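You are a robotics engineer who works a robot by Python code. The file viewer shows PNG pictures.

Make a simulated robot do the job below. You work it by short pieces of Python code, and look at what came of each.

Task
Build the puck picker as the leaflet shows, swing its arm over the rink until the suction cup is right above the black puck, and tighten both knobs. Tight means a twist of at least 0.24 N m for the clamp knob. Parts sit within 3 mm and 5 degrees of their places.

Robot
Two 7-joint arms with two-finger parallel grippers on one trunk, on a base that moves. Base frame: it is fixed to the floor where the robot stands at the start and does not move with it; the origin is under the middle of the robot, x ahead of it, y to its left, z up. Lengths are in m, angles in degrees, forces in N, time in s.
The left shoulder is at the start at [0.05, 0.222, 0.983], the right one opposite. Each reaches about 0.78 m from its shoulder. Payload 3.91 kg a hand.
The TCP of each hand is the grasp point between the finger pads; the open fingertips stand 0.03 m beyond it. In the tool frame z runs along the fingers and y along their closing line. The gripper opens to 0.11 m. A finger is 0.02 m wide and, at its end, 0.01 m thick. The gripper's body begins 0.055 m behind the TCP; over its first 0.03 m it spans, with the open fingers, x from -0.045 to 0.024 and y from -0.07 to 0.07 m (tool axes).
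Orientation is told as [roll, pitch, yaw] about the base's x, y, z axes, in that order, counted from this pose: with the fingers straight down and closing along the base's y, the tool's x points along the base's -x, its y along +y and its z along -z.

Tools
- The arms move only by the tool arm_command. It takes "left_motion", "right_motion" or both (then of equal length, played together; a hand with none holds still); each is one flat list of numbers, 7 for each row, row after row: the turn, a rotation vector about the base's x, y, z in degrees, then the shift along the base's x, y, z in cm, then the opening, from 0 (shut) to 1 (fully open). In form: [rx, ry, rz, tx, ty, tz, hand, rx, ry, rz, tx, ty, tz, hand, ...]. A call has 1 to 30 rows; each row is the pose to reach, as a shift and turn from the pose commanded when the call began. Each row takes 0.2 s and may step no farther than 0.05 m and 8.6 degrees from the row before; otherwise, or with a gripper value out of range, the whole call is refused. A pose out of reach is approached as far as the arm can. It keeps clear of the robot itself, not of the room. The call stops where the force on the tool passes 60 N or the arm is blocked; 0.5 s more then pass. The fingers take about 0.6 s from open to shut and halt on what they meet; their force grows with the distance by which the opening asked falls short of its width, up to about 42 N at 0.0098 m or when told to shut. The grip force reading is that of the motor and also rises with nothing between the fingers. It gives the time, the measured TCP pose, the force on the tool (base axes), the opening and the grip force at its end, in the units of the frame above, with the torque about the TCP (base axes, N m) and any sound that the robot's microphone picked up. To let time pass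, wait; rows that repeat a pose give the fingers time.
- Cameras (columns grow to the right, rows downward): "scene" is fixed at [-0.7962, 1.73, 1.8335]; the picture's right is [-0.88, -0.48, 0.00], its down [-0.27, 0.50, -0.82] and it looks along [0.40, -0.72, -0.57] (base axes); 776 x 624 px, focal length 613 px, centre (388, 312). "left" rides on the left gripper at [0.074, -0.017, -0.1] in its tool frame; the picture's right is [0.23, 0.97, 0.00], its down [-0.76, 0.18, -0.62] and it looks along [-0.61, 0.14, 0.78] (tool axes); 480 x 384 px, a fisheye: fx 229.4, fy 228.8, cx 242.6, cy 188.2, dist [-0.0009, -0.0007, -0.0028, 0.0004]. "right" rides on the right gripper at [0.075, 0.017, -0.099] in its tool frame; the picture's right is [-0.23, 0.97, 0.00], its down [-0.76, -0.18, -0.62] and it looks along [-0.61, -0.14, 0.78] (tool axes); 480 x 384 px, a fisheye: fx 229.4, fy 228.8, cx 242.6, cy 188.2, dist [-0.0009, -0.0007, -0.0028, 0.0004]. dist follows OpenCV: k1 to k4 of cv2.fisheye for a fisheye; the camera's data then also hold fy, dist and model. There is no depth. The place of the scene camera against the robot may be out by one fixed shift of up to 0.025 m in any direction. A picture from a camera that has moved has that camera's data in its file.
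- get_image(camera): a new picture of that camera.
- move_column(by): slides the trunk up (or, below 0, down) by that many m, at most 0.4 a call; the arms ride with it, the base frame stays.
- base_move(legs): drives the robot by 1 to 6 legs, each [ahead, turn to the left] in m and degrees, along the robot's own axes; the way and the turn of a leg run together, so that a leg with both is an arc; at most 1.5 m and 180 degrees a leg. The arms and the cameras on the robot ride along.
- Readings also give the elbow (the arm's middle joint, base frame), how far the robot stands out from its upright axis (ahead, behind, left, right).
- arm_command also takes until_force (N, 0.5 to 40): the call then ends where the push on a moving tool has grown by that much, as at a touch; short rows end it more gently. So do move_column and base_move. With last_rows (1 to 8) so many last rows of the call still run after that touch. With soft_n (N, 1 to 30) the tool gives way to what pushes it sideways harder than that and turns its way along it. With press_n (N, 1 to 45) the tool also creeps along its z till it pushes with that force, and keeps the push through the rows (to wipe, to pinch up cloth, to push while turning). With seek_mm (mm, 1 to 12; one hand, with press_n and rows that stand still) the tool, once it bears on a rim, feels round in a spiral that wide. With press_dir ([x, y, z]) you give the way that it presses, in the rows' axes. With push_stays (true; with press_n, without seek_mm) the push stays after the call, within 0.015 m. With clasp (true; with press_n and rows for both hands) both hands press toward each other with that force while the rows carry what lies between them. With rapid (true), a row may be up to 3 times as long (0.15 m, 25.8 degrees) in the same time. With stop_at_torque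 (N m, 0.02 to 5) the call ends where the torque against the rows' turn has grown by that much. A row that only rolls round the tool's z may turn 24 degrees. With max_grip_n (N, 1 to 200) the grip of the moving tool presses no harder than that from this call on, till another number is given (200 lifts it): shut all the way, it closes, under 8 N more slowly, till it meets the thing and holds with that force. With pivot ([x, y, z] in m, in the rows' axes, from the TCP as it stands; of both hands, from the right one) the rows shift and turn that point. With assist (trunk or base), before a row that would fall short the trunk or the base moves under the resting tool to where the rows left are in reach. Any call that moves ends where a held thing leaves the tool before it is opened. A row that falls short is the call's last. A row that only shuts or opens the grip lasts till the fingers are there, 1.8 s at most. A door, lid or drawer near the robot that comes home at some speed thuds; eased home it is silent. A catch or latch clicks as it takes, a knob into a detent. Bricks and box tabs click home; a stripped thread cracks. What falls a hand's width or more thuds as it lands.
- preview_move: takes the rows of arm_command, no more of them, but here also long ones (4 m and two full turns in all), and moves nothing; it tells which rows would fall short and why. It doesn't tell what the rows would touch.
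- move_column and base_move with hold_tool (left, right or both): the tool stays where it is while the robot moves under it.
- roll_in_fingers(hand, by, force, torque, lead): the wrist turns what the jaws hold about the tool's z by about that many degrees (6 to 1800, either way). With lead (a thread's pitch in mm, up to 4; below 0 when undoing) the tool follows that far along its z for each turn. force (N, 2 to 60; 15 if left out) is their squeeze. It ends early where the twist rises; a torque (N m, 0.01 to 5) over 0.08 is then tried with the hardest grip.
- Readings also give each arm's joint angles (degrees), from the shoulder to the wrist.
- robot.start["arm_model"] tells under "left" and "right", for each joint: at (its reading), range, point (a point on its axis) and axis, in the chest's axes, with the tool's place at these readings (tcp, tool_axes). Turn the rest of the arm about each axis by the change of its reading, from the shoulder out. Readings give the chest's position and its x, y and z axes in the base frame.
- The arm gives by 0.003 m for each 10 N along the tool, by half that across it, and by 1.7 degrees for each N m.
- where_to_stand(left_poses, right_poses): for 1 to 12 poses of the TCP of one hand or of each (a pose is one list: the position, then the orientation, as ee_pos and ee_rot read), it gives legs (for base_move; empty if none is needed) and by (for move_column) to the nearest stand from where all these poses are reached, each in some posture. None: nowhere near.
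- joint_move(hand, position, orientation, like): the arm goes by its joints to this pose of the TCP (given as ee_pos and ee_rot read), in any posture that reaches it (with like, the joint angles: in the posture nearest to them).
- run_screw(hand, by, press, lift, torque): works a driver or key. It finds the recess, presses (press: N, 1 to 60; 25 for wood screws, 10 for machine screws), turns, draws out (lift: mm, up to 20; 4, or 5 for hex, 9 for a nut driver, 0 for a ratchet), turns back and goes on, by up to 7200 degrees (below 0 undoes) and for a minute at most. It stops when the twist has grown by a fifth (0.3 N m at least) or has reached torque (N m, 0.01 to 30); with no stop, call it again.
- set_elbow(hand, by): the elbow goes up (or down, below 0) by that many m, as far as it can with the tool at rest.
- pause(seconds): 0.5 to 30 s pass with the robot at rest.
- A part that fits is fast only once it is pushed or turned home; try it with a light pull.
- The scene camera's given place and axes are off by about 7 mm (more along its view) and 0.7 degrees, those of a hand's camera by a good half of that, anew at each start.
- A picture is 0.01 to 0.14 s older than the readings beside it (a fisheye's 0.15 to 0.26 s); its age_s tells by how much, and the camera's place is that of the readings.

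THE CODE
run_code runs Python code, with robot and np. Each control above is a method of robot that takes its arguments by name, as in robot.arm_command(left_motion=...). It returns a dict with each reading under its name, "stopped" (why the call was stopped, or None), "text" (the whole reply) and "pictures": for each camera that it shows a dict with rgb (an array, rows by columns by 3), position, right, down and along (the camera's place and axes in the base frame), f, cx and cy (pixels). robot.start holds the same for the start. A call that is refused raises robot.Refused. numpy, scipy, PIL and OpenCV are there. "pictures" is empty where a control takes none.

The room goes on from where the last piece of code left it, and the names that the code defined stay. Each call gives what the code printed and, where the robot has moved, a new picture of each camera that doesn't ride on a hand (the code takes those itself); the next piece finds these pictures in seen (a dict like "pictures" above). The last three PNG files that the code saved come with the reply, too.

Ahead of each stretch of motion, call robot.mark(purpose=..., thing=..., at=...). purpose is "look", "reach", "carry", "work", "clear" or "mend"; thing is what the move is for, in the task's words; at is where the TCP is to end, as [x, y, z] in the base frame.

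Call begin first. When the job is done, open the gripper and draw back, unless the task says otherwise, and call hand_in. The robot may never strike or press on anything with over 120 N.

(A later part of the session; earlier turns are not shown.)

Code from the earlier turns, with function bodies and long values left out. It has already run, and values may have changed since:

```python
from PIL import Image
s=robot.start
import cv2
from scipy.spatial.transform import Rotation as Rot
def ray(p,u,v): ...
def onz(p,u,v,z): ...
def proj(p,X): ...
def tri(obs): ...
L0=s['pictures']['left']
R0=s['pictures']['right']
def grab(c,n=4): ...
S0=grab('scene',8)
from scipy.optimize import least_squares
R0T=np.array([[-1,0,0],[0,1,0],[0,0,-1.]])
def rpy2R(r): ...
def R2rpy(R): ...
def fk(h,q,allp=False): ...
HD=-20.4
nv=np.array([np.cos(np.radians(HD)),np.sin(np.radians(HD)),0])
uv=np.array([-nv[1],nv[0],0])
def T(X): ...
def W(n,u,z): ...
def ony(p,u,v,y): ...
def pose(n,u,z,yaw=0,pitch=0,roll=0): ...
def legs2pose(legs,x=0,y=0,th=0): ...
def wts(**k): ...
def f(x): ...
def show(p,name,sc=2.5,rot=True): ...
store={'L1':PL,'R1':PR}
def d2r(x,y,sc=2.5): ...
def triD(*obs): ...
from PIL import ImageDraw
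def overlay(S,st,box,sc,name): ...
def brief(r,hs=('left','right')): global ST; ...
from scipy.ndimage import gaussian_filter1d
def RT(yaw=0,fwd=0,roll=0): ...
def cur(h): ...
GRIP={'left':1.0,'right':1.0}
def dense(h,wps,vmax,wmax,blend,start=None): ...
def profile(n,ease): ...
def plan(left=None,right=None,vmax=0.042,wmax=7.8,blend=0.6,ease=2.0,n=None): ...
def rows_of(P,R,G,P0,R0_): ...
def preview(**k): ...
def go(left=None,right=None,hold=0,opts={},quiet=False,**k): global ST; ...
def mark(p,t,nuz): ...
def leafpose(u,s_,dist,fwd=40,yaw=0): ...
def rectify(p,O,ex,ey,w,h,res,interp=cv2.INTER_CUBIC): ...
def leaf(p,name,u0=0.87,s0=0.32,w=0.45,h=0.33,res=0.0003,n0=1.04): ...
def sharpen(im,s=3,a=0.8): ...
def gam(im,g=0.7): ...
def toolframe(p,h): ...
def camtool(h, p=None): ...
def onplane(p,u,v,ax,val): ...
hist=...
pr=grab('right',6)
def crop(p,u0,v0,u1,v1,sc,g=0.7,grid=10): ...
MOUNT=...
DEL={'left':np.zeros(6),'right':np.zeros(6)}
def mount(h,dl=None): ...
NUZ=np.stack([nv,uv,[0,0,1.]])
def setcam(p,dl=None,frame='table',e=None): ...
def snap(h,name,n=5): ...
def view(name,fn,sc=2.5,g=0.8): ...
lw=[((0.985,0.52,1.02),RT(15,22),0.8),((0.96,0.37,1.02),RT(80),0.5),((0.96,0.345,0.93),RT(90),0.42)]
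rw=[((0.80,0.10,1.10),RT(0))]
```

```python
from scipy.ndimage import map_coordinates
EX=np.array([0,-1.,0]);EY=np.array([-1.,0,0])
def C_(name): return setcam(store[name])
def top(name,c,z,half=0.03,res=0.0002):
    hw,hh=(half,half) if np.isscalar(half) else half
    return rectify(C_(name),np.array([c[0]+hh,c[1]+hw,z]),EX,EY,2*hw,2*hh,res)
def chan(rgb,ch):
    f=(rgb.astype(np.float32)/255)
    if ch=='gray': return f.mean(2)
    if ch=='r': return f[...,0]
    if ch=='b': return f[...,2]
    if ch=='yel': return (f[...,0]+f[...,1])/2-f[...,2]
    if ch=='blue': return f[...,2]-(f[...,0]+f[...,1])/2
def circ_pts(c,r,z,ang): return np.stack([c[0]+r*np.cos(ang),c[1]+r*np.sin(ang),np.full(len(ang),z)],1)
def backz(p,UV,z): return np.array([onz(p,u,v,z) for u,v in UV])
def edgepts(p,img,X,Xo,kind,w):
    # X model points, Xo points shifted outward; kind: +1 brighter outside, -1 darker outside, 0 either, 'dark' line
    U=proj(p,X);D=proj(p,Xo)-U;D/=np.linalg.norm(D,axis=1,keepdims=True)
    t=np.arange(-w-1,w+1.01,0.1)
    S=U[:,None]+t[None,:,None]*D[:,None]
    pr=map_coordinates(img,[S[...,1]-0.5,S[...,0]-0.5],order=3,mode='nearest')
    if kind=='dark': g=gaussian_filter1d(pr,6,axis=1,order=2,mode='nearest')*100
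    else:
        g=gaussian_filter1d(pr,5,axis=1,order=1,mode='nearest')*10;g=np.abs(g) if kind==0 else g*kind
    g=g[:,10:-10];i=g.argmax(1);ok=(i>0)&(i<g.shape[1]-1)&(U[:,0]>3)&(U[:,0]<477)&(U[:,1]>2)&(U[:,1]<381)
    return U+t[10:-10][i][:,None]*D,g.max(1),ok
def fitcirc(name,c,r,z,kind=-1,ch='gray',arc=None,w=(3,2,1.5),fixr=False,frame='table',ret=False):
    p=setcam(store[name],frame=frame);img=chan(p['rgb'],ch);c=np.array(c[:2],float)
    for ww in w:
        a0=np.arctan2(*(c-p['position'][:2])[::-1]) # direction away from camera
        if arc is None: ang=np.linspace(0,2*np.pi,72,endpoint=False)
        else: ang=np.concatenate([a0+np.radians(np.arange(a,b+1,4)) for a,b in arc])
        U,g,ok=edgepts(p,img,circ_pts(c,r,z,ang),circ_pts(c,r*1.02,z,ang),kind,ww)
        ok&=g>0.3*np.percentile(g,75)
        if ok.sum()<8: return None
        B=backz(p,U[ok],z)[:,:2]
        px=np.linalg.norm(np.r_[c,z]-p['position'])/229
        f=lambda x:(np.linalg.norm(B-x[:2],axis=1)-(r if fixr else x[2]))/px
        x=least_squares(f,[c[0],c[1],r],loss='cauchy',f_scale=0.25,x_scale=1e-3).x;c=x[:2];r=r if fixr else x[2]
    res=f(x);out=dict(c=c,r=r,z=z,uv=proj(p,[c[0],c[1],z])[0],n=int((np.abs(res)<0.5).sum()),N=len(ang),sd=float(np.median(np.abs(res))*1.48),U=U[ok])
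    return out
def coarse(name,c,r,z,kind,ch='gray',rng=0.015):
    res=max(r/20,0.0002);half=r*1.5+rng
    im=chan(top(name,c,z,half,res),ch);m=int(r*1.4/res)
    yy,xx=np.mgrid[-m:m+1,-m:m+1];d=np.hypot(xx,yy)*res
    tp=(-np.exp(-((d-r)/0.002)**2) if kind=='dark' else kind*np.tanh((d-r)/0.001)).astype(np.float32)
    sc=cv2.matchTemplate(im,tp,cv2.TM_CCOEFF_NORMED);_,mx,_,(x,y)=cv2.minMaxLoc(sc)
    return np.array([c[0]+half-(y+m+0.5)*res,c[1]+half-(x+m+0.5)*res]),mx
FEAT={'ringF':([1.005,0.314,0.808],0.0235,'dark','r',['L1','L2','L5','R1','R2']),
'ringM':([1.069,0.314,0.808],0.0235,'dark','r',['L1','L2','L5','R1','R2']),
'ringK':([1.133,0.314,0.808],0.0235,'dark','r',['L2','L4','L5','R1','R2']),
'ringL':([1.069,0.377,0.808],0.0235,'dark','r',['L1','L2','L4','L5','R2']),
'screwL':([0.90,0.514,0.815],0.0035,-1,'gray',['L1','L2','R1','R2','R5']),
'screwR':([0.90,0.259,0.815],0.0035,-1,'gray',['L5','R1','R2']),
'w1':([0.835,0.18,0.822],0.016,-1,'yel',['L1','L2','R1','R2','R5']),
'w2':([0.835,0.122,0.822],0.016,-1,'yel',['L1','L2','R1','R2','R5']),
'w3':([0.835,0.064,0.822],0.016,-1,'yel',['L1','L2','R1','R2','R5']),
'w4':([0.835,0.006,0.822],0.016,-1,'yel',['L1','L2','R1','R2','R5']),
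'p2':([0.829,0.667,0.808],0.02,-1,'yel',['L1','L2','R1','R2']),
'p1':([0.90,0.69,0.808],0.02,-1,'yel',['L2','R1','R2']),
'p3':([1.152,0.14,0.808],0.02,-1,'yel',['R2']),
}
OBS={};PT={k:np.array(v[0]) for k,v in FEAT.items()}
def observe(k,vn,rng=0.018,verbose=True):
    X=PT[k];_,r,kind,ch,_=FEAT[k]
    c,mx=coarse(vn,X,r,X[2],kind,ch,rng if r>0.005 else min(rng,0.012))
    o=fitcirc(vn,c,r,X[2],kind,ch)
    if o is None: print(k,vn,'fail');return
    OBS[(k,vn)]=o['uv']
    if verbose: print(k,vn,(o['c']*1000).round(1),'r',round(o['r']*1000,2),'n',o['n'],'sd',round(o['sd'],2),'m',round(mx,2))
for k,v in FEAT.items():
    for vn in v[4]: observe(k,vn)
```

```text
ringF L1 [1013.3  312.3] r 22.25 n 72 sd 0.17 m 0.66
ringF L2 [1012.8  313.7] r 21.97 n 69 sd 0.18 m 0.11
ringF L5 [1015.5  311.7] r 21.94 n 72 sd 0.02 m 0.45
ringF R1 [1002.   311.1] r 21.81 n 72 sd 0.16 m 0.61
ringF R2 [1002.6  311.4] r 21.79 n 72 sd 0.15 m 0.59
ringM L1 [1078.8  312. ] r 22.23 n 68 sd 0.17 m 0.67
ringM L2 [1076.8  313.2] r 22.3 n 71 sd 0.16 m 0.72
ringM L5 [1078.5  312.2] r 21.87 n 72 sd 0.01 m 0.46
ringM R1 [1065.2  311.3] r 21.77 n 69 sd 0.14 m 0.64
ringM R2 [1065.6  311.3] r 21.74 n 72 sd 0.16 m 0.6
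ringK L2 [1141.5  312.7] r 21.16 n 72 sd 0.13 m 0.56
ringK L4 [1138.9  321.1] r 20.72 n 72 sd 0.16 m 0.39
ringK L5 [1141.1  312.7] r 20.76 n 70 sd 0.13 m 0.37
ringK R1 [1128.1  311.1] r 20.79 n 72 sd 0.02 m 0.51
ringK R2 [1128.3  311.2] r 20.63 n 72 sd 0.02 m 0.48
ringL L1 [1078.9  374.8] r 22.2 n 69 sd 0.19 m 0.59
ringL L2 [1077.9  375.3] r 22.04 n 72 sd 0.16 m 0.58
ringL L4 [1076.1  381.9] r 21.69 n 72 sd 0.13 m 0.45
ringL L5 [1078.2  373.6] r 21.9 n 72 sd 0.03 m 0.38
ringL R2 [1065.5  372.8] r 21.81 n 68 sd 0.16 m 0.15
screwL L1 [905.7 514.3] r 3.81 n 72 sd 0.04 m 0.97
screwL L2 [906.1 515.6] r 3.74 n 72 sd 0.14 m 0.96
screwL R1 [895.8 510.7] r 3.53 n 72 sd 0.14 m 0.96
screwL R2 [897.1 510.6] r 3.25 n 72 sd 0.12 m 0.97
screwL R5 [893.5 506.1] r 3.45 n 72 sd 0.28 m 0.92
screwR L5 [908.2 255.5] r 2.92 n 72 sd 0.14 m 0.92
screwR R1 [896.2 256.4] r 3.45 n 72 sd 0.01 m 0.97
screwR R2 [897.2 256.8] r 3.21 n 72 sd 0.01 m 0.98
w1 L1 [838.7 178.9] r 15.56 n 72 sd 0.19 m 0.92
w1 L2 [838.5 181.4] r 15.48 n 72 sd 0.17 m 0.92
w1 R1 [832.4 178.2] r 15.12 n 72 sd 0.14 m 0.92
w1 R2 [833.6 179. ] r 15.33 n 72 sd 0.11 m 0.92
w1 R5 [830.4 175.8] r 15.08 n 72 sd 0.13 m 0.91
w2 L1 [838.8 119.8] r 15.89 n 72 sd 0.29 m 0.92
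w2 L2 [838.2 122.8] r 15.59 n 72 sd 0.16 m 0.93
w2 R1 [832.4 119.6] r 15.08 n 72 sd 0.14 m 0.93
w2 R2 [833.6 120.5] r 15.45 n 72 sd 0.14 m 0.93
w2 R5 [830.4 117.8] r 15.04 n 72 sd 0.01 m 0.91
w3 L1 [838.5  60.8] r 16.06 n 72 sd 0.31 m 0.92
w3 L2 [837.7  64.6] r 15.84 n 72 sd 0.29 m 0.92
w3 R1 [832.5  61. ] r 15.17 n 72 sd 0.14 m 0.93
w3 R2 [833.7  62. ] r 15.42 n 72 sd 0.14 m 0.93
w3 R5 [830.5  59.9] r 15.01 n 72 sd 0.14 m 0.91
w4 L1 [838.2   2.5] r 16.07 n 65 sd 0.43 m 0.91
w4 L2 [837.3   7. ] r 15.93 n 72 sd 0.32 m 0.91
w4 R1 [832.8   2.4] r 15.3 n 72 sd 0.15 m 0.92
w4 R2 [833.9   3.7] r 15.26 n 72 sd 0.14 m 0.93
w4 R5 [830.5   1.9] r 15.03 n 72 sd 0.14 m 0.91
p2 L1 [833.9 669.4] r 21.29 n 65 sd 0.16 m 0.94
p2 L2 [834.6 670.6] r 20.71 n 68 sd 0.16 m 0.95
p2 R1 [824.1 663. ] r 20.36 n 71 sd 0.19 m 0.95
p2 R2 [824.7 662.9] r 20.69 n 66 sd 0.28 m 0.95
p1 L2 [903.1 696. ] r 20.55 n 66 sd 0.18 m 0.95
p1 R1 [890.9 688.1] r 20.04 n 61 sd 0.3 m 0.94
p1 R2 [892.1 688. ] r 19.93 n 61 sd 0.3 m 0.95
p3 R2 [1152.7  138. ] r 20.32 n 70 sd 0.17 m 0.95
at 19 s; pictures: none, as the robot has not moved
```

```python
def lc(x,y): return np.array([40+x/4,110+y/4])
def rc(x,y): return np.array([80+x/4,100+y/4])
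SELF={'left':dict(scr=[lc(218,462),lc(494,527),lc(1184,613),lc(1371,620)],tips={(1,-1):lc(470,66),(-1,-1):lc(470,162),(1,1):lc(1134,203),(-1,1):lc(1095,288)}),
'right':dict(scr=[rc(121,600),rc(307,585),rc(964,486),rc(1224,428)],tips={(-1,-1):rc(378,298),(1,1):rc(987,79),(-1,1):rc(992,170)})}
GP=np.array([22.,-60,46,26,9,30]) # screw x,z,y1,y2, tip half width, tip z
EXTRA=[]
def BA(useself=True,sp=0.35,sr=0.12,spx=0.15,verbose=True,views=None):
    global GP
    obs={k:v for k,v in OBS.items() if views is None or k[1] in views}
    ks=sorted({k for k,v in obs});vs=sorted({v for k,v in obs})
    x0=np.concatenate([DEL['left'],DEL['right'],GP]+[PT[k]*1000 for k in ks]+[np.zeros(6)]*len(vs));n0=18;n1=n0+3*len(ks)
    byv={v:[k for k in ks if (k,v) in obs] for v in vs};P0={k:PT[k]*1000 for k in ks}
    def f(x,rep=False):
        dl={'left':x[:6],'right':x[6:12]};g=x[12:18];X={k:x[n0+3*i:n0+3*i+3]/1000 for i,k in enumerate(ks)};R=[]
        for j,v in enumerate(vs):
            e=x[n1+6*j:n1+6*j+6];p=setcam(store[v],dl[store[v]['h']],e=e)
            d=proj(p,[X[k] for k in byv[v]])-np.array([obs[(k,v)] for k in byv[v]])
            R+=[d.ravel()/spx,e[:3]/sp,e[3:]/sr]
            if rep: store[v]['e']=e.copy();print(v,'e',e.round(2),'rms',np.sqrt((d**2).mean()).round(2),{k:tuple(dd.round(1)) for k,dd in zip(byv[v],d) if np.abs(dd).max()>0.45})
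        for h in dl:
            R+=[dl[h][:3]/3,dl[h][3:]/0.5]
            if useself:
                p=setcam(store['L3' if h=='left' else 'R3'],dl[h],frame='tool')
                d=proj(p,np.array([[g[0],y,g[1]] for y in(-g[2],-g[3],g[3],g[2])])/1000)-np.array(SELF[h]['scr'])
                d2=proj(p,np.array([[a*g[4],b*55,g[5]] for a,b in SELF[h]['tips']])/1000)-np.array(list(SELF[h]['tips'].values()))
                R+=[d.ravel()/0.5,d2.ravel()/0.7]
                if rep: print(h,'self',d.round(1).tolist(),d2.round(1).tolist())
        R.append([(g[5]-30)/0.7]);R.append((g[:5]-[22,-60,46,26,9])/20)
        for k in ks: R.append((X[k]*1000-P0[k])/20)
        for fn in EXTRA: R.append(np.atleast_1d(fn(X)))
        return np.concatenate(R)
    sol=least_squares(f,x0,loss='soft_l1',f_scale=2.0);x=sol.x
    DEL['left']=x[:6];DEL['right']=x[6:12];GP=x[12:18]
    for i,k in enumerate(ks):PT[k]=x[n0+3*i:n0+3*i+3]/1000
    if verbose:
        f(x,True);sd=np.sqrt(np.diag(np.linalg.inv(sol.jac.T@sol.jac)))
        print('cost',sol.cost,len(sol.fun)-len(x));print('L',x[:6].round(2),sd[:6].round(2));print('R',x[6:12].round(2),sd[6:12].round(2));print('GP',GP.round(2))
        for i,k in enumerate(ks):print(k,(PT[k]*1000).round(1),sd[n0+3*i:n0+3*i+3].round(2))
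BA()
for (k,v) in list(OBS): observe(k,v,0.004,False)
BA()
```

```text
L1 e [ 0.13  0.18 -0.03  0.28 -0.04  0.13] rms 0.05 {}
L2 e [-0.15  0.23  0.3   0.04 -0.04  0.29] rms 0.07 {}
L4 e [-0.61 -0.39 -0.04 -0.11  0.12 -0.25] rms 0.09 {}
L5 e [ 0.4  -0.1   0.03  0.01 -0.08 -0.29] rms 0.06 {}
R1 e [ 0.04  0.27 -0.66  0.1   0.15  0.  ] rms 0.06 {}
R2 e [-0.11  0.03  0.09  0.06  0.03  0.08] rms 0.05 {}
R5 e [ 0.17 -0.25  0.19 -0.06 -0.15  0.  ] rms 0.03 {}
left self [[0.4, -0.2], [0.2, -0.2], [-0.2, 0.4], [-0.1, 0.2]] [[0.7, 0.4], [-0.2, 0.6], [-0.4, -0.0], [-0.6, -0.7]]
right self [[-0.3, 0.1], [-0.1, -0.1], [0.2, -0.0], [0.2, -0.0]] [[0.5, -0.6], [-0.9, 0.3], [-1.0, 1.2]]
cost 42.04449693986867 142
L [-2.38  3.46 -0.19  0.41  0.4   0.15] [0.4  0.35 0.94 0.09 0.11 0.1 ]
R [-4.2  -3.13 -6.22 -0.3  -0.28  0.  ] [0.42 0.33 0.96 0.09 0.11 0.1 ]
GP [ 23.62 -65.11  44.48  24.41   8.92  28.49]
p1 [899.2 694.3 810.6] [0.98 1.17 1.97]
p2 [831.5 669.2 810. ] [0.8  0.9  1.78]
p3 [1159.6  137.9  814.6] [12.66  3.67 15.67]
ringF [1015.1  313.1  802.8] [0.54 0.5  1.18]
ringK [1144.3  313.2  803.3] [0.86 0.62 1.28]
ringL [1080.2  376.2  802.7] [0.62 0.51 1.13]
ringM [1079.7  313.2  803.2] [0.73 0.55 1.37]
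screwL [905.7 516.4 812.6] [0.68 0.55 1.43]
screwR [905.7 256.7 812.5] [0.55 0.48 1.14]
w1 [841.8 176.5 813.8] [0.58 0.52 1.35]
w2 [842.  116.2 813.3] [0.63 0.57 1.46]
w3 [842.1  55.7 812.6] [0.69 0.69 1.62]
w4 [842.6  -5.1 811.1] [0.77 0.91 1.84]
L1 e [ 0.12  0.19 -0.03  0.28 -0.05  0.13] rms 0.05 {}
L2 e [-0.15  0.23  0.3   0.04 -0.04  0.29] rms 0.07 {}
L4 e [-0.61 -0.38 -0.05 -0.1   0.12 -0.24] rms 0.09 {}
L5 e [ 0.44 -0.11  0.03  0.01 -0.08 -0.29] rms 0.06 {}
R1 e [ 0.05  0.29 -0.68  0.11  0.15  0.  ] rms 0.06 {}
R2 e [-0.1   0.03  0.09  0.06  0.03  0.08] rms 0.05 {}
R5 e [ 0.16 -0.27  0.19 -0.07 -0.15 -0.  ] rms 0.03 {}
left self [[0.4, -0.2], [0.2, -0.2], [-0.2, 0.4], [-0.1, 0.2]] [[0.7, 0.4], [-0.2, 0.6], [-0.4, 0.0], [-0.6, -0.7]]
right self [[-0.3, 0.1], [-0.1, -0.1], [0.2, -0.0], [0.2, -0.0]] [[0.5, -0.6], [-0.9, 0.3], [-1.0, 1.2]]
cost 40.10566306543787 142
L [-2.37  3.44 -0.08  0.41  0.4   0.15] [0.4  0.35 0.92 0.09 0.11 0.1 ]
R [-4.19 -3.1  -6.11 -0.29 -0.28  0.01] [0.42 0.33 0.94 0.09 0.11 0.1 ]
GP [ 23.58 -64.96  44.52  24.43   8.92  28.6 ]
p1 [899.4 694.4 810.4] [0.99 1.17 1.96]
p2 [831.6 669.4 809.6] [0.81 0.9  1.77]
p3 [1159.6  137.9  814.6] [12.39  3.6  15.33]
ringF [1015.3  313.1  802.5] [0.55 0.5  1.17]
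ringK [1144.4  313.1  803.1] [0.86 0.62 1.26]
ringL [1080.3  376.2  802.5] [0.63 0.51 1.11]
ringM [1079.9  313.1  802.9] [0.73 0.56 1.36]
screwL [905.8 516.5 812.2] [0.68 0.55 1.41]
screwR [905.7 256.6 812.4] [0.56 0.48 1.12]
w1 [841.9 176.5 813.4] [0.58 0.52 1.33]
w2 [842.  116.1 813. ] [0.63 0.57 1.45]
w3 [842.2  55.6 812.2] [0.7  0.69 1.61]
w4 [842.7  -5.3 810.7] [0.77 0.91 1.83]
at 19 s; pictures: none, as the robot has not moved
```

```python
def fromcam(p):
    t,C=MOUNT[p['h']];A=np.stack([p['right'],p['down'],p['along']],1);A=Rot.from_matrix(A).as_matrix();R=A@C.T;return p['position']-R@t,R
def usepose(wt):
    for k,p in store.items():
        if 'P0' not in p: p['P0'],p['R0']=p['P'],p['R']
        Pc,Rc=fromcam(p);p['P']=p['P0']*(1-wt)+Pc*wt
        p['R']=Rot.from_rotvec(Rot.from_matrix(Rc@p['R0'].T).as_rotvec()*wt).as_matrix()@p['R0']
usepose(0)
for k,p in store.items():
    Pc,Rc=fromcam(p);print(k,(NUZ@(Pc-p['P0'])*1000).round(2),(NUZ@np.degrees(Rot.from_matrix(Rc@p['R0'].T).as_rotvec())).round(2),None if 'e' not in p else p['e'].round(2))
usepose(1);BA()
```

```text
L1 [ 0.04  0.38 -0.42] [ 0.06 -0.05  0.08] [ 0.12  0.19 -0.03  0.28 -0.05  0.13]
R1 [-0.28  0.21 -1.06] [ 0.04 -0.02 -0.01] [ 0.05  0.29 -0.68  0.11  0.15  0.  ]
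L2 [ 0.49  2.05 -0.27] [-0.16  0.01  0.  ] [-0.15  0.23  0.3   0.04 -0.04  0.29]
R2 [-0.26  0.56  0.93] [ 0.07 -0.06  0.05] [-0.1   0.03  0.09  0.06  0.03  0.08]
L3 [-0.51 -0.1   0.77] [0.04 0.06 0.1 ] None
L4 [-0.68 -1.25 -0.6 ] [-0.01 -0.03  0.02] [-0.61 -0.38 -0.05 -0.1   0.12 -0.24]
L0 [ 0.66 -0.51 -0.33] [ 0.01  0.01 -0.01] None
R0 [ 0.85 -0.46  0.07] [-0.13  0.03 -0.03] None
R3 [-0.27  0.57  0.94] [ 0.06 -0.07  0.06] None
L5 [-0.9   0.93 -0.04] [ 0.13 -0.13 -0.06] [ 0.44 -0.11  0.03  0.01 -0.08 -0.29]
R5 [ 0.92 -0.72 -0.  ] [ 0.06 -0.11  0.07] [ 0.16 -0.27  0.19 -0.07 -0.15 -0.  ]
L1 e [ 0.07  0.21  0.07  0.19 -0.05  0.06] rms 0.05 {}
L2 e [-0.19  0.1   0.17  0.03 -0.04  0.24] rms 0.08 {}
L4 e [-0.41 -0.24 -0.03 -0.09  0.07 -0.12] rms 0.09 {}
L5 e [ 0.44 -0.27  0.06 -0.03 -0.09 -0.19] rms 0.06 {}
R1 e [ 0.07  0.12 -0.02  0.1   0.04  0.04] rms 0.04 {}
R2 e [ 0.02  0.04 -0.33 -0.03  0.03  0.05] rms 0.06 {}
R5 e [ 0.01  0.02  0.05  0.04 -0.01  0.  ] rms 0.01 {}
left self [[0.4, -0.2], [0.2, -0.2], [-0.2, 0.4], [-0.1, 0.2]] [[0.8, 0.4], [-0.2, 0.6], [-0.4, 0.0], [-0.6, -0.6]]
right self [[-0.3, 0.1], [-0.1, -0.1], [0.3, -0.0], [0.2, -0.0]] [[0.4, -0.5], [-1.0, 0.5], [-1.1, 1.4]]
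cost 30.851438214795216 142
L [-2.38  3.36  0.42  0.4   0.42  0.14] [0.39 0.34 0.78 0.09 0.11 0.1 ]
R [-4.26 -3.12 -5.68 -0.32 -0.19 -0.03] [0.41 0.33 0.8  0.09 0.11 0.1 ]
GP [ 23.39 -64.3   44.7   24.53   8.93  29.15]
p1 [898.1 693.5 812. ] [0.96 1.14 1.87]
p2 [830.7 668.9 810.8] [0.79 0.88 1.67]
p3 [1159.5  139.   814.2] [12.38  3.58 15.34]
ringF [1014.5  313.9  802.9] [0.54 0.51 1.07]
ringK [1143.4  314.1  803.5] [0.8  0.62 1.17]
ringL [1079.2  376.8  803.2] [0.6  0.51 1.01]
ringM [1078.9  314.   803.5] [0.71 0.55 1.28]
screwL [904.9 516.7 813.1] [0.67 0.55 1.32]
screwR [905.4 257.5 812.2] [0.55 0.48 1.01]
w1 [841.7 177.2 813.4] [0.57 0.51 1.24]
w2 [841.9 116.9 813.1] [0.62 0.56 1.36]
w3 [842.   56.5 812.4] [0.68 0.67 1.52]
w4 [842.4  -4.  811.4] [0.75 0.89 1.73]
at 19 s; pictures: none, as the robot has not moved
```

```python
INTR={'left':np.zeros(5),'right':np.zeros(5)}
def setcam(p,dl=None,frame='table',e=None,it=None):
    t,C=mount(p['h'],dl);q=dict(p);it=INTR[p['h']] if it is None else it
    q['f']=p['f']+it[0];q['fy']=p['fy']+it[0]+it[4];q['cx']=p['cx']+it[1];q['cy']=p['cy']+it[2];q['dist']=p['dist']+np.array([it[3]*0.01,0,0,0])
    if frame=='tool': P,R=np.zeros(3),np.eye(3)
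    else:
        P,R=NUZ@p['P'],NUZ@p['R']
        e=p.get('e') if e is None else e
        if e is not None: P=P+e[:3]/1000;R=Rot.from_rotvec(np.radians(e[3:])).as_matrix()@R
    q['position']=P+R@t;A=R@C;q['right'],q['down'],q['along']=A[:,0],A[:,1],A[:,2];return q
def BA(useself=True,sp=0.3,sr=0.08,spx=0.12,verbose=True,views=None,si=(2,2,2,1,0.5),pts=True):
    global GP
    obs={k:v for k,v in OBS.items() if views is None or k[1] in views}
    ks=sorted({k for k,v in obs});vs=sorted({v for k,v in obs})
    x0=np.concatenate([DEL['left'],DEL['right'],GP,INTR['left'],INTR['right']]+[PT[k]*1000 for k in ks]+[store[v].get('e',np.zeros(6)) for v in vs]);n0=28;n1=n0+3*len(ks)
    byv={v:[k for k in ks if (k,v) in obs] for v in vs};P0={k:PT[k]*1000 for k in ks}
    def f(x,rep=False):
        dl={'left':x[:6],'right':x[6:12]};it={'left':x[18:23],'right':x[23:28]};g=x[12:18];X={k:x[n0+3*i:n0+3*i+3]/1000 for i,k in enumerate(ks)};R=[]
        for j,v in enumerate(vs):
            h=store[v]['h'];e=x[n1+6*j:n1+6*j+6];p=setcam(store[v],dl[h],e=e,it=it[h])
            d=proj(p,[X[k] for k in byv[v]])-np.array([obs[(k,v)] for k in byv[v]])
            R+=[d.ravel()/spx,e[:3]/sp,e[3:]/sr]
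            if rep:
                store[v]['e']=e.copy()
                if verbose: print(v,'e',e.round(2),'rms',np.sqrt((d**2).mean()).round(2),{k:dd.round(1).tolist() for k,dd in zip(byv[v],d) if np.abs(dd).max()>0.45})
        for h in dl:
            R+=[dl[h][:3]/4,dl[h][3:]/0.5,it[h]/si]
            if useself:
                p=setcam(store['L3' if h=='left' else 'R3'],dl[h],frame='tool',it=it[h])
                d=proj(p,np.array([[g[0],y,g[1]] for y in(-g[2],-g[3],g[3],g[2])])/1000)-np.array(SELF[h]['scr'])
                d2=proj(p,np.array([[a*g[4],b*55,g[5]] for a,b in SELF[h]['tips']])/1000)-np.array(list(SELF[h]['tips'].values()))
                R+=[d.ravel()/0.4,d2.ravel()/1.0]
        R.append([(g[5]-30)/0.7]);R.append((g[:5]-[22,-60,46,26,9])/20)
        for k in ks: R.append((X[k]*1000-P0[k])/20)
        for fn in EXTRA: R.append(np.atleast_1d(fn(X)))
        return np.concatenate(R)
    sol=least_squares(f,x0,loss='soft_l1',f_scale=2.0,max_nfev=40);x=sol.x
    DEL['left']=x[:6];DEL['right']=x[6:12];GP=x[12:18];INTR['left']=x[18:23];INTR['right']=x[23:28]
    for i,k in enumerate(ks):PT[k]=x[n0+3*i:n0+3*i+3]/1000
    f(x,True);sd=np.sqrt(np.diag(np.linalg.inv(sol.jac.T@sol.jac)))
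    print('cost',round(sol.cost,1),len(sol.fun)-len(x)-3*len(ks));print('L',x[:6].round(2),sd[:6].round(2),x[18:23].round(2));print('R',x[6:12].round(2),sd[6:12].round(2),x[23:28].round(2));print('GP',GP.round(2))
    if pts:
        for i,k in enumerate(ks):
            if pts is True or k in pts: print(k,(PT[k]*1000).round(1),sd[n0+3*i:n0+3*i+3].round(2))
EXTRA[:]=[lambda X:[(X[k][2]-X['ringF'][2])/0.0002 for k in('ringK','ringL','ringM')],lambda X:[(X[k][2]-X['w1'][2])/0.0002 for k in('w2','w3','w4')],lambda X:[(X[k][2]-X['p1'][2])/0.0002 for k in('p2','p3')],lambda X:(X['screwL'][2]-X['screwR'][2])/0.0002]
usepose(0);BA(pts=False,verbose=False)
usepose(0.5);BA(pts=False,verbose=False)
usepose(1);BA()
```

```text
cost 45.2 112
L [-2.63  2.82  0.04  0.27  0.53  0.04] [0.57 0.42 0.94 0.25 0.22 0.21] [-0.96 -0.07 -0.59 -0.33 -0.09]
R [-4.31 -2.53 -6.42 -0.2  -0.31  0.13] [0.58 0.39 0.97 0.25 0.22 0.2 ] [-0.97  0.08  0.33  0.1  -0.13]
GP [ 22.42 -64.38  45.71  25.08   8.92  28.57]
cost 34.8 112
L [-2.62  2.86  0.35  0.28  0.51  0.04] [0.56 0.41 0.87 0.25 0.22 0.2 ] [-0.95 -0.09 -0.46 -0.23 -0.16]
R [-4.29 -2.64 -6.18 -0.18 -0.3   0.11] [0.57 0.39 0.9  0.25 0.21 0.19] [-0.87 -0.12  0.53  0.21 -0.07]
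GP [ 22.51 -64.1   45.63  25.04   8.93  28.92]
L1 e [ 0.13  0.15 -0.04  0.09  0.01  0.04] rms 0.06 {}
L2 e [-0.07 -0.02  0.07 -0.03 -0.01  0.19] rms 0.06 {}
L4 e [-0.23 -0.1  -0.03 -0.03  0.02 -0.02] rms 0.08 {}
L5 e [ 0.25 -0.06  0.02  0.02 -0.02 -0.28] rms 0.06 {}
R1 e [0.03 0.08 0.04 0.06 0.01 0.03] rms 0.04 {}
R2 e [-0.06 -0.   -0.09 -0.06 -0.01  0.01] rms 0.06 {}
R5 e [-0.04 -0.04  0.04  0.02  0.01 -0.02] rms 0.02 {}
cost 30.6 112
L [-2.6   2.9   0.63  0.29  0.49  0.03] [0.55 0.41 0.83 0.25 0.22 0.2 ] [-0.92 -0.07 -0.33 -0.14 -0.24]
R [-4.27 -2.76 -5.94 -0.15 -0.3   0.09] [0.56 0.39 0.86 0.25 0.21 0.19] [-0.8  -0.37  0.75  0.32  0.  ]
GP [ 22.61 -63.86  45.52  24.98   8.93  29.22]
p1 [899.3 696.7 807.6] [1.29 1.41 2.24]
p2 [831.  671.1 807.6] [1.16 1.27 2.24]
p3 [1164.7  136.2  807.6] [1.92 1.05 2.25]
ringF [1014.2  313.7  803.1] [0.4  0.43 0.92]
ringK [1143.8  313.7  803.1] [0.58 0.56 0.94]
ringL [1079.1  376.8  803.1] [0.47 0.44 0.9 ]
ringM [1079.   313.8  803.1] [0.47 0.49 0.94]
screwL [904.8 517.3 812. ] [0.6  0.56 0.98]
screwR [904.7 257.1 812. ] [0.52 0.44 0.97]
w1 [840.5 176.9 814.6] [0.68 0.51 1.08]
w2 [840.5 116.7 814.7] [0.73 0.6  1.08]
w3 [840.4  56.6 814.6] [0.79 0.72 1.1 ]
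w4 [840.4  -3.4 814.6] [0.87 0.88 1.11]
at 19 s; pictures: none, as the robot has not moved
```

```python
def edge1(name,A,B,out,kind=0,ch='gray',w=2.5,n=25):
    # straight edge between table points A,B; 'out' outward unit vector; returns offsets along out (m) of edge at both ends
    p=C_(name);img=chan(p['rgb'],ch);A=np.array(A,float);B=np.array(B,float);out=np.array(out,float)
    t=np.linspace(0,1,n);X=A+t[:,None]*(B-A)
    U0=proj(p,X);Tn=proj(p,X+(B-A)*0.01)-U0;Tn/=np.linalg.norm(Tn,axis=1,keepdims=True)
    U,g,ok=edgepts(p,img,X,X+out*0.001,kind,w);ok&=g>0.3*np.percentile(g,75)
    if ok.sum()<4: return None
    nrm=np.cross(B-A,out);nrm/=np.linalg.norm(nrm);o=p['position']
    Q=np.array([o+ray(p,u,v)*((A-o)@nrm)/(ray(p,u,v)@nrm) for u,v in U[ok]])
    d=(Q-A)@out;tt=(Q-A)@(B-A)/((B-A)@(B-A))
    x=least_squares(lambda x:(x[0]*(1-tt)+x[1]*tt-d)/0.0003,[np.median(d)]*2,loss='cauchy',x_scale=1e-3).x
    return x
def gridim(name,c,z,half,res,step=0.01,g=0.7,marks=()):
    hw,hh=(half,half) if np.isscalar(half) else half
    im=Image.fromarray(gam(top(name,c,z,half,res),g));d=ImageDraw.Draw(im)
    for u in np.arange(np.ceil((c[1]-hw)/step),(c[1]+hw)/step)*step:
        x=(c[1]+hw-u)/res;d.line((x,0,x,8),fill='red');d.text((x-8,9),'%d'%round(u*1000),fill='red')
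    for n in np.arange(np.ceil((c[0]-hh)/step),(c[0]+hh)/step)*step:
        y=(c[0]+hh-n)/res;d.line((0,y,8,y),fill='red');d.text((10,y-5),'%d'%round(n*1000),fill='red')
    for m in marks:
        x=(c[1]+hw-m[1])/res;y=(c[0]+hh-m[0])/res
        if len(m)>2: rr=m[2]/res;d.ellipse((x-rr,y-rr,x+rr,y+rr),outline='red')
        else: d.line((x-5,y,x+5,y),fill='red');d.line((x,y-5,x,y+5),fill='red')
    d.text((im.width-90,im.height-14),name+' z%.1f'%(z*1000),fill='red')
    return im
def cat(ims,fn,cols=None):
    cols=cols or len(ims);w=max(i.width for i in ims);h=max(i.height for i in ims);rows=(len(ims)+cols-1)//cols
    o=Image.new('RGB',(w*cols,h*rows))
    for k,i in enumerate(ims):o.paste(i,((k%cols)*w,(k//cols)*h))
    o.save(fn)
for z in(0.820,0.825):
  for vn in('L5','L4','R2','L2'):
    f=lambda A,B,o,base:(lambda x:None if x is None else ((base+x*sum(o))*1000).round(1))(edge1(vn,A,B,o,-1,'yel'))
    print(z,vn,'far',f((1.197,0.275,z),(1.197,0.40,z),(1,0,0),1.197),'right',f((0.98,0.262,z),(1.19,0.262,z),(0,-1,0),0.262) ,'near',f((0.961,0.27,z),(0.961,0.41,z),(-1,0,0),0.961),'left',f((1.03,0.428,z),(1.18,0.428,z),(0,1,0),0.428))
cat([gridim('L5',(1.08,0.345),0.823,(0.1,0.135),0.00025),gridim('L4',(1.08,0.345),0.823,(0.1,0.135),0.00025)],'a.png')
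cat([gridim(v,c,0.815,0.025,0.000125) for v,c in(('L5',(0.812,0.272)),('R5',(0.812,0.272)),('L2',(0.812,0.502)),('R2',(0.812,0.502)),('L5',(0.648,0.272)),('L2',(0.648,0.272)),('L2',(0.648,0.502)),('L1',(0.648,0.502)))],'b.png',4)
```

```text
0.82 L5 far [1199.5 1199. ] right None near [959.4 959.2] left [426.5 427.1]
0.82 L4 far [1198.6 1199.1] right [256.3 256.3] near None left [426.2 426.2]
0.82 R2 far [1198.9 1199.3] right [256.9 256.6] near [958.6 959. ] left [429.3 426.6]
0.82 L2 far [1201.  1201.1] right [257.2 256.4] near [959.3 959. ] left [427.2 426.8]
0.825 L5 far [1194.  1193.4] right None near [959.7 959.5] left None
0.825 L4 far None right [265.  265.7] near None left [430.  429.2]
0.825 R2 far [1194.2 1194.7] right [256.8 256.4] near [956.8 956.5] left [426.  425.1]
0.825 L2 far [1195.6 1195.2] right [259.8 258.2] near [956.1 955.9] left [427.6 427.2]
at 19 s; pictures: a.png, b.png
```

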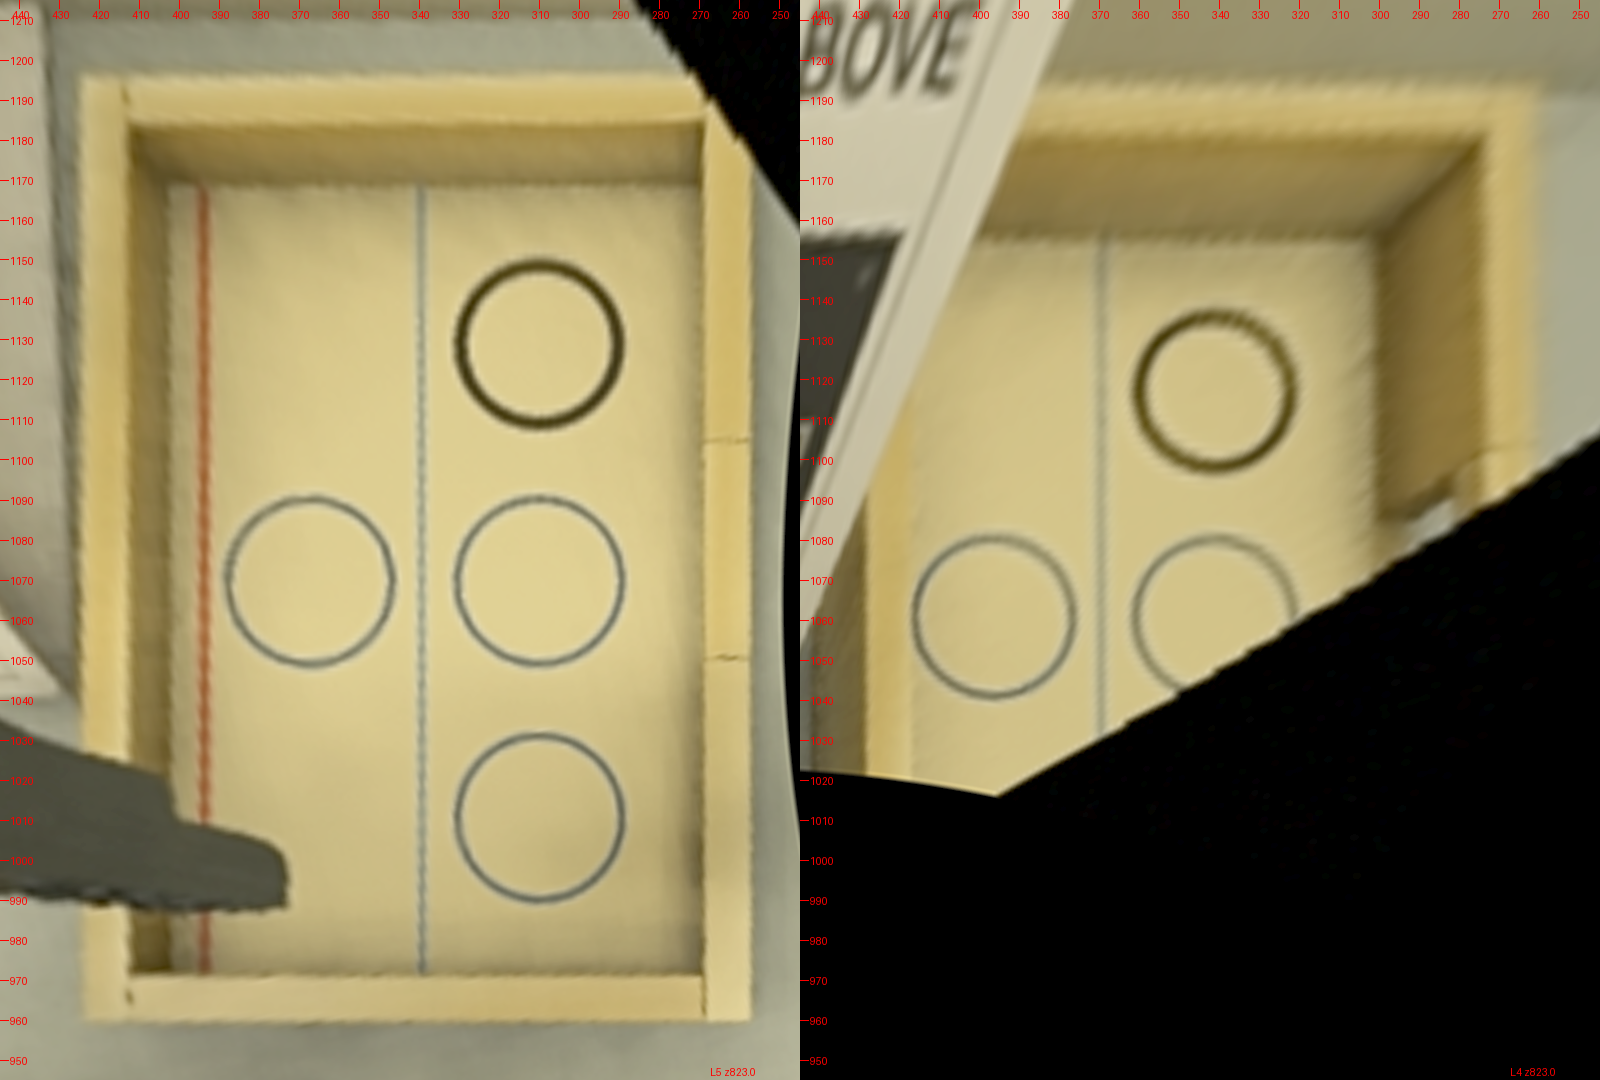

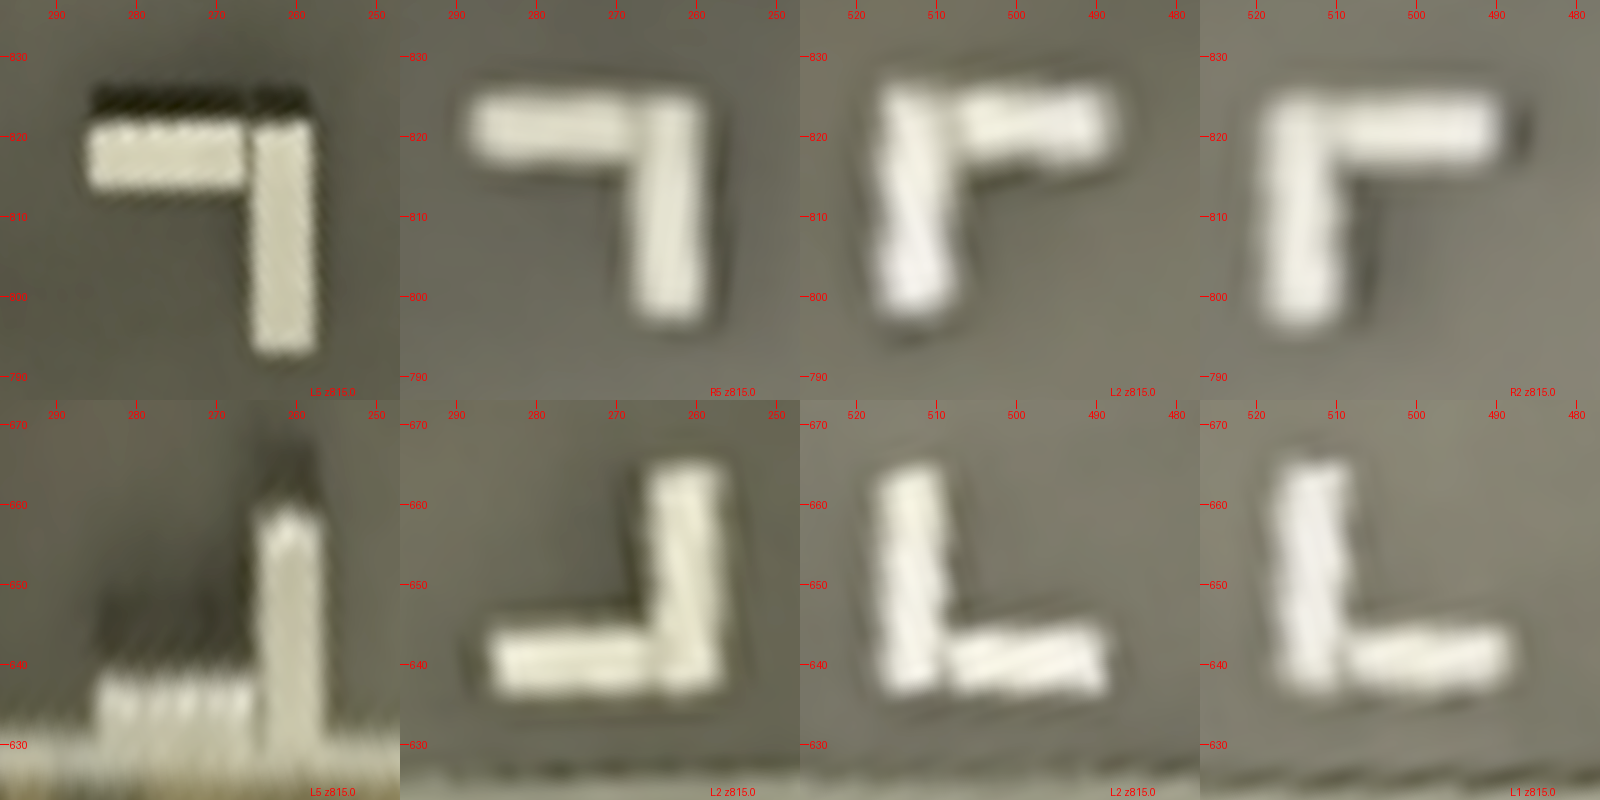

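```python
def snap(h,name,n=5):
    p=grab(h,n);p['h']=h;p['P0'],p['R0']=cur(h);p['P'],p['R']=fromcam(p);p['gap']=ST[h+'_finger_gap'];p['q']=ST[h+'_joint angles'];store[name]=p;return p
def tcp(name):
    p=store[name];P,R=NUZ@p['P'],NUZ@p['R'];e=p.get('e',np.zeros(6))
    return P+e[:3]/1000,Rot.from_rotvec(np.radians(e[3:])).as_matrix()@R
def ypr(Rt): return Rot.from_matrix(Rt@R0T.T).as_euler('xyz',degrees=True)
def rel(h,d,n=None,g=None,rot=(0,0,0),opts={},hold=0,quiet=False,step=0.001):
    # straight relative move in table axes
    global ST
    d=np.array(d,float);n=n or max(1,int(np.ceil(np.linalg.norm(d)/step)))
    g=GRIP[h] if g is None else g;rows=[]
    for i in list(range(1,n+1))+[n]*hold:
        rows+=list(W(*rot)*i/n)+list(W(*d)*100*i/n)+[g]
    r=robot.arm_command(**{h+'_motion':[float(x) for x in rows]},**opts);ST=r;GRIP[h]=g
    if not quiet: brief(r,[h])
    return r
print(tcp('L5')[0],ypr(tcp('L5')[1]))
mark('reach','the rink',(0.9652,0.3415,0.836))
r=go(left=[((0.9652,0.3415,0.88),RT(90.2),0.29),((0.9652,0.3415,0.840),RT(90.2),0.29)],vmax=0.025)
r=rel('left',(0,0,-0.010),opts=dict(until_force=2.5))
snap('left','L6');print(tcp('L6')[0],ypr(tcp('L6')[1]));view('L6','left.png')
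```

```text
[0.9576 0.3438 0.9302] [-0.248  -0.3492 90.1687]
t 20.7 stopped: None
left nuz [0.9663 0.3425 0.8508] rot [-1.1  0.2 90.1] F [-3.6  3.4 21.9] M [ 0.16 -0.32  0.02] gap 0.0317 0.0 q [101.7, -1.8, -119.5, 65.2, -66.2, 68.3, -30.3]
 > left joints allow a turn about the tool's z of [140.0, -210.0]
chest [0.4646 0.3718 1.0846] -20.6
t 21.8 stopped: stopped in row 3 (left hand): the force on the tool changed by as much as was asked; the commanded pose now lies on the row's line, as far along as the tool got
left nuz [0.9682 0.3416 0.8506] rot [-0.8  0.4 90.2] F [ 0.9 -0.4  3.4] M [ 0.01 -0.06  0.02] gap 0.0321 0.6 q [101.8, -1.7, -119.3, 65.1, -66.0, 68.6, -30.4]
 > left joints allow a turn about the tool's z of [140.0, -210.0]
 > stopped in row 3 (left hand) the force on the tool changed by as much as was asked; the commanded pose now lies on the row's line, as far along as the tool got
chest [0.4673 0.3717 1.0839] -20.6
[0.967  0.3408 0.8517] [-0.8164  0.2846 90.1537]
at 22 s; pictures: scene, left.png
```

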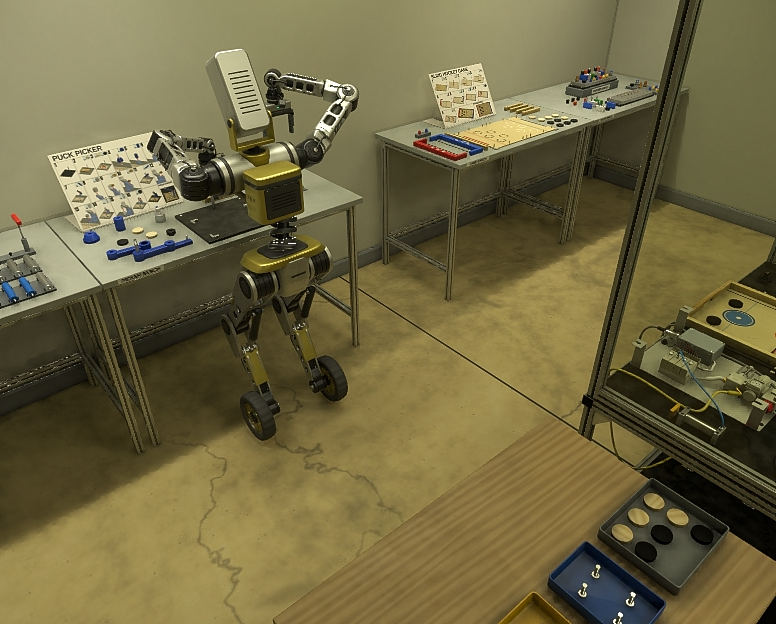

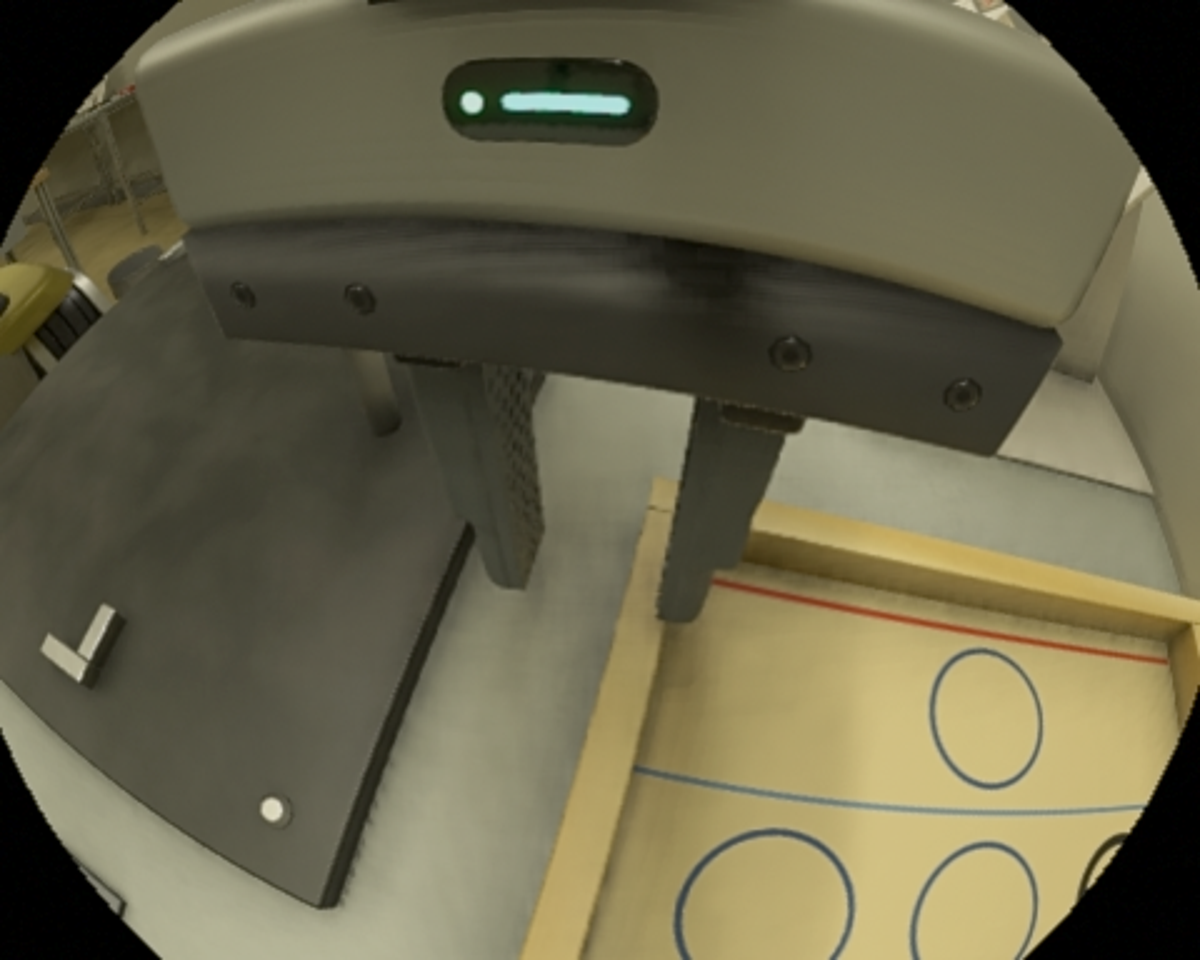

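```python
for k in('ringF','ringM','ringL','screwR'):
    print(k,PT[k]*1000);observe(k,'L6',0.02)
p=C_('L6');P,R=tcp('L6')
for a in(1,-1):
    print(a,proj(p,P+R@[0.009,a*0.016,0.03]),P+R@[0.009,a*0.016,0.03])
print(d2r(527,588),d2r(657,618))
print(onz(p,*d2r(612,620),0.82),onz(p,*d2r(664,625),0.82))
cat([gridim('L6',(0.97,0.345),0.82,(0.1,0.08),0.00025)],'a.png')
```

```text
ringF [1014.1717  313.7296  803.0545]
ringF L6 [1011.9  306.8] r 24.51 n 11 sd 0.49 m 0.18
ringM [1078.9914  313.7883  803.0801]
ringM L6 [1095.3  325.2] r 22.59 n 72 sd 0.01 m 0.59
ringL [1079.0838  376.8353  803.0631]
ringL L6 [1061.5  354. ] r 22.45 n 12 sd 0.71 m 0.13
screwR [904.7376 257.0916 812.0271]
screwR L6 [903.2 256. ] r 3.1 n 72 sd 0.14 m 0.95
1 [[268.6485 147.144 ]] [0.9515 0.3316 0.8215]
-1 [[219.1165 136.8257]] [0.9835 0.3317 0.822 ]
(269.2, 148.8) (217.2, 136.8)
[0.9737 0.3298 0.82  ] [0.9868 0.3314 0.82  ]
at 22 s; pictures: a.png
```

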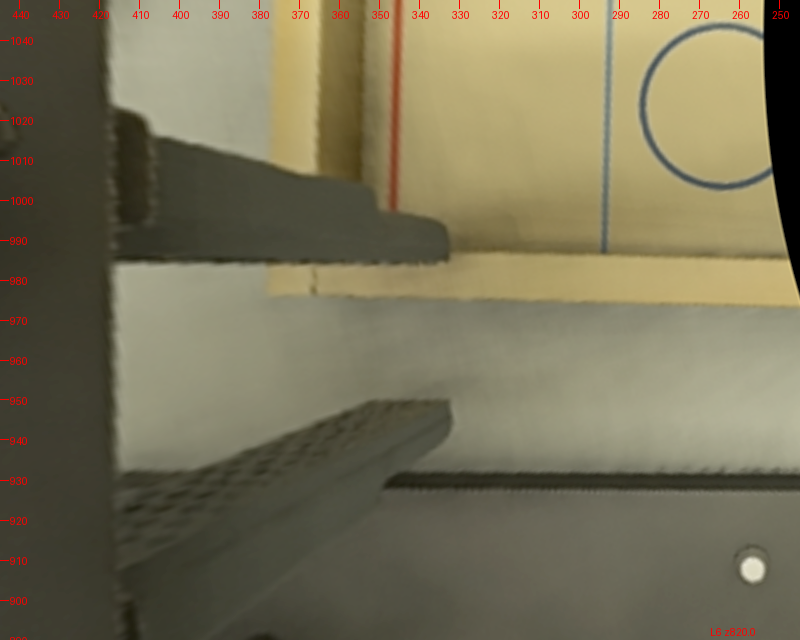

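```python
snap('right','R6')
cat([crop(store[k],240,60,480,300,4,0.8,20).rotate(180) for k in('R5','R6')],'a.png')
S2=grab('scene',4)
cat([crop(S,30,110,260,290,4,0.8,20) for S in(S0,S2)],'b.png')
print(ST['text'])
```

```text
time_s: 21.8
left_ee_pos: [1.0265, -0.0173, 0.8506]
left_ee_rot: [-0.8, 0.4, 69.8]
left_force: [0.7, -0.7, 3.4]
left_moment: [-0.01, -0.06, 0.02]
left_finger_gap: 0.0321
left_finger_force: 0.6
left_joint angles: [101.8, -1.7, -119.3, 65.1, -66.0, 68.6, -30.4]
left_elbow: [0.9574, 0.25, 1.1354]
right_ee_pos: [0.7819, -0.1848, 1.1013]
right_ee_rot: [0.0, 0.1, -20.5]
right_force: [-0.2, 0.0, 0.1]
right_moment: [-0.01, 0.01, -0.02]
right_finger_gap: 0.1102
right_finger_force: 0.0
right_joint angles: [151.4, 60.3, -120.7, 113.9, -54.9, 101.5, -130.9]
right_elbow: [0.5284, -0.3022, 1.2225]
left joints allow a turn about the tool's z of: [140.0, -210.0]
trunk travel left (down, up): [-0.327, 0.156]
robot x, y, heading: [0.5676, 0.1865, -20.6]
stands out: [0.556, 0.293, 0.293, 0.543]
chest position: [0.5676, 0.1855, 1.0839]
chest axes: [[0.9367, -0.3501, 0.0003], [0.3501, 0.9367, 0.0], [-0.0003, 0.0001, 1.0]]
stopped in row 3 (left hand): the force on the tool changed by as much as was asked; the commanded pose now lies on the row's line, as far along as the tool got
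at 22 s; pictures: a.png, b.png
```

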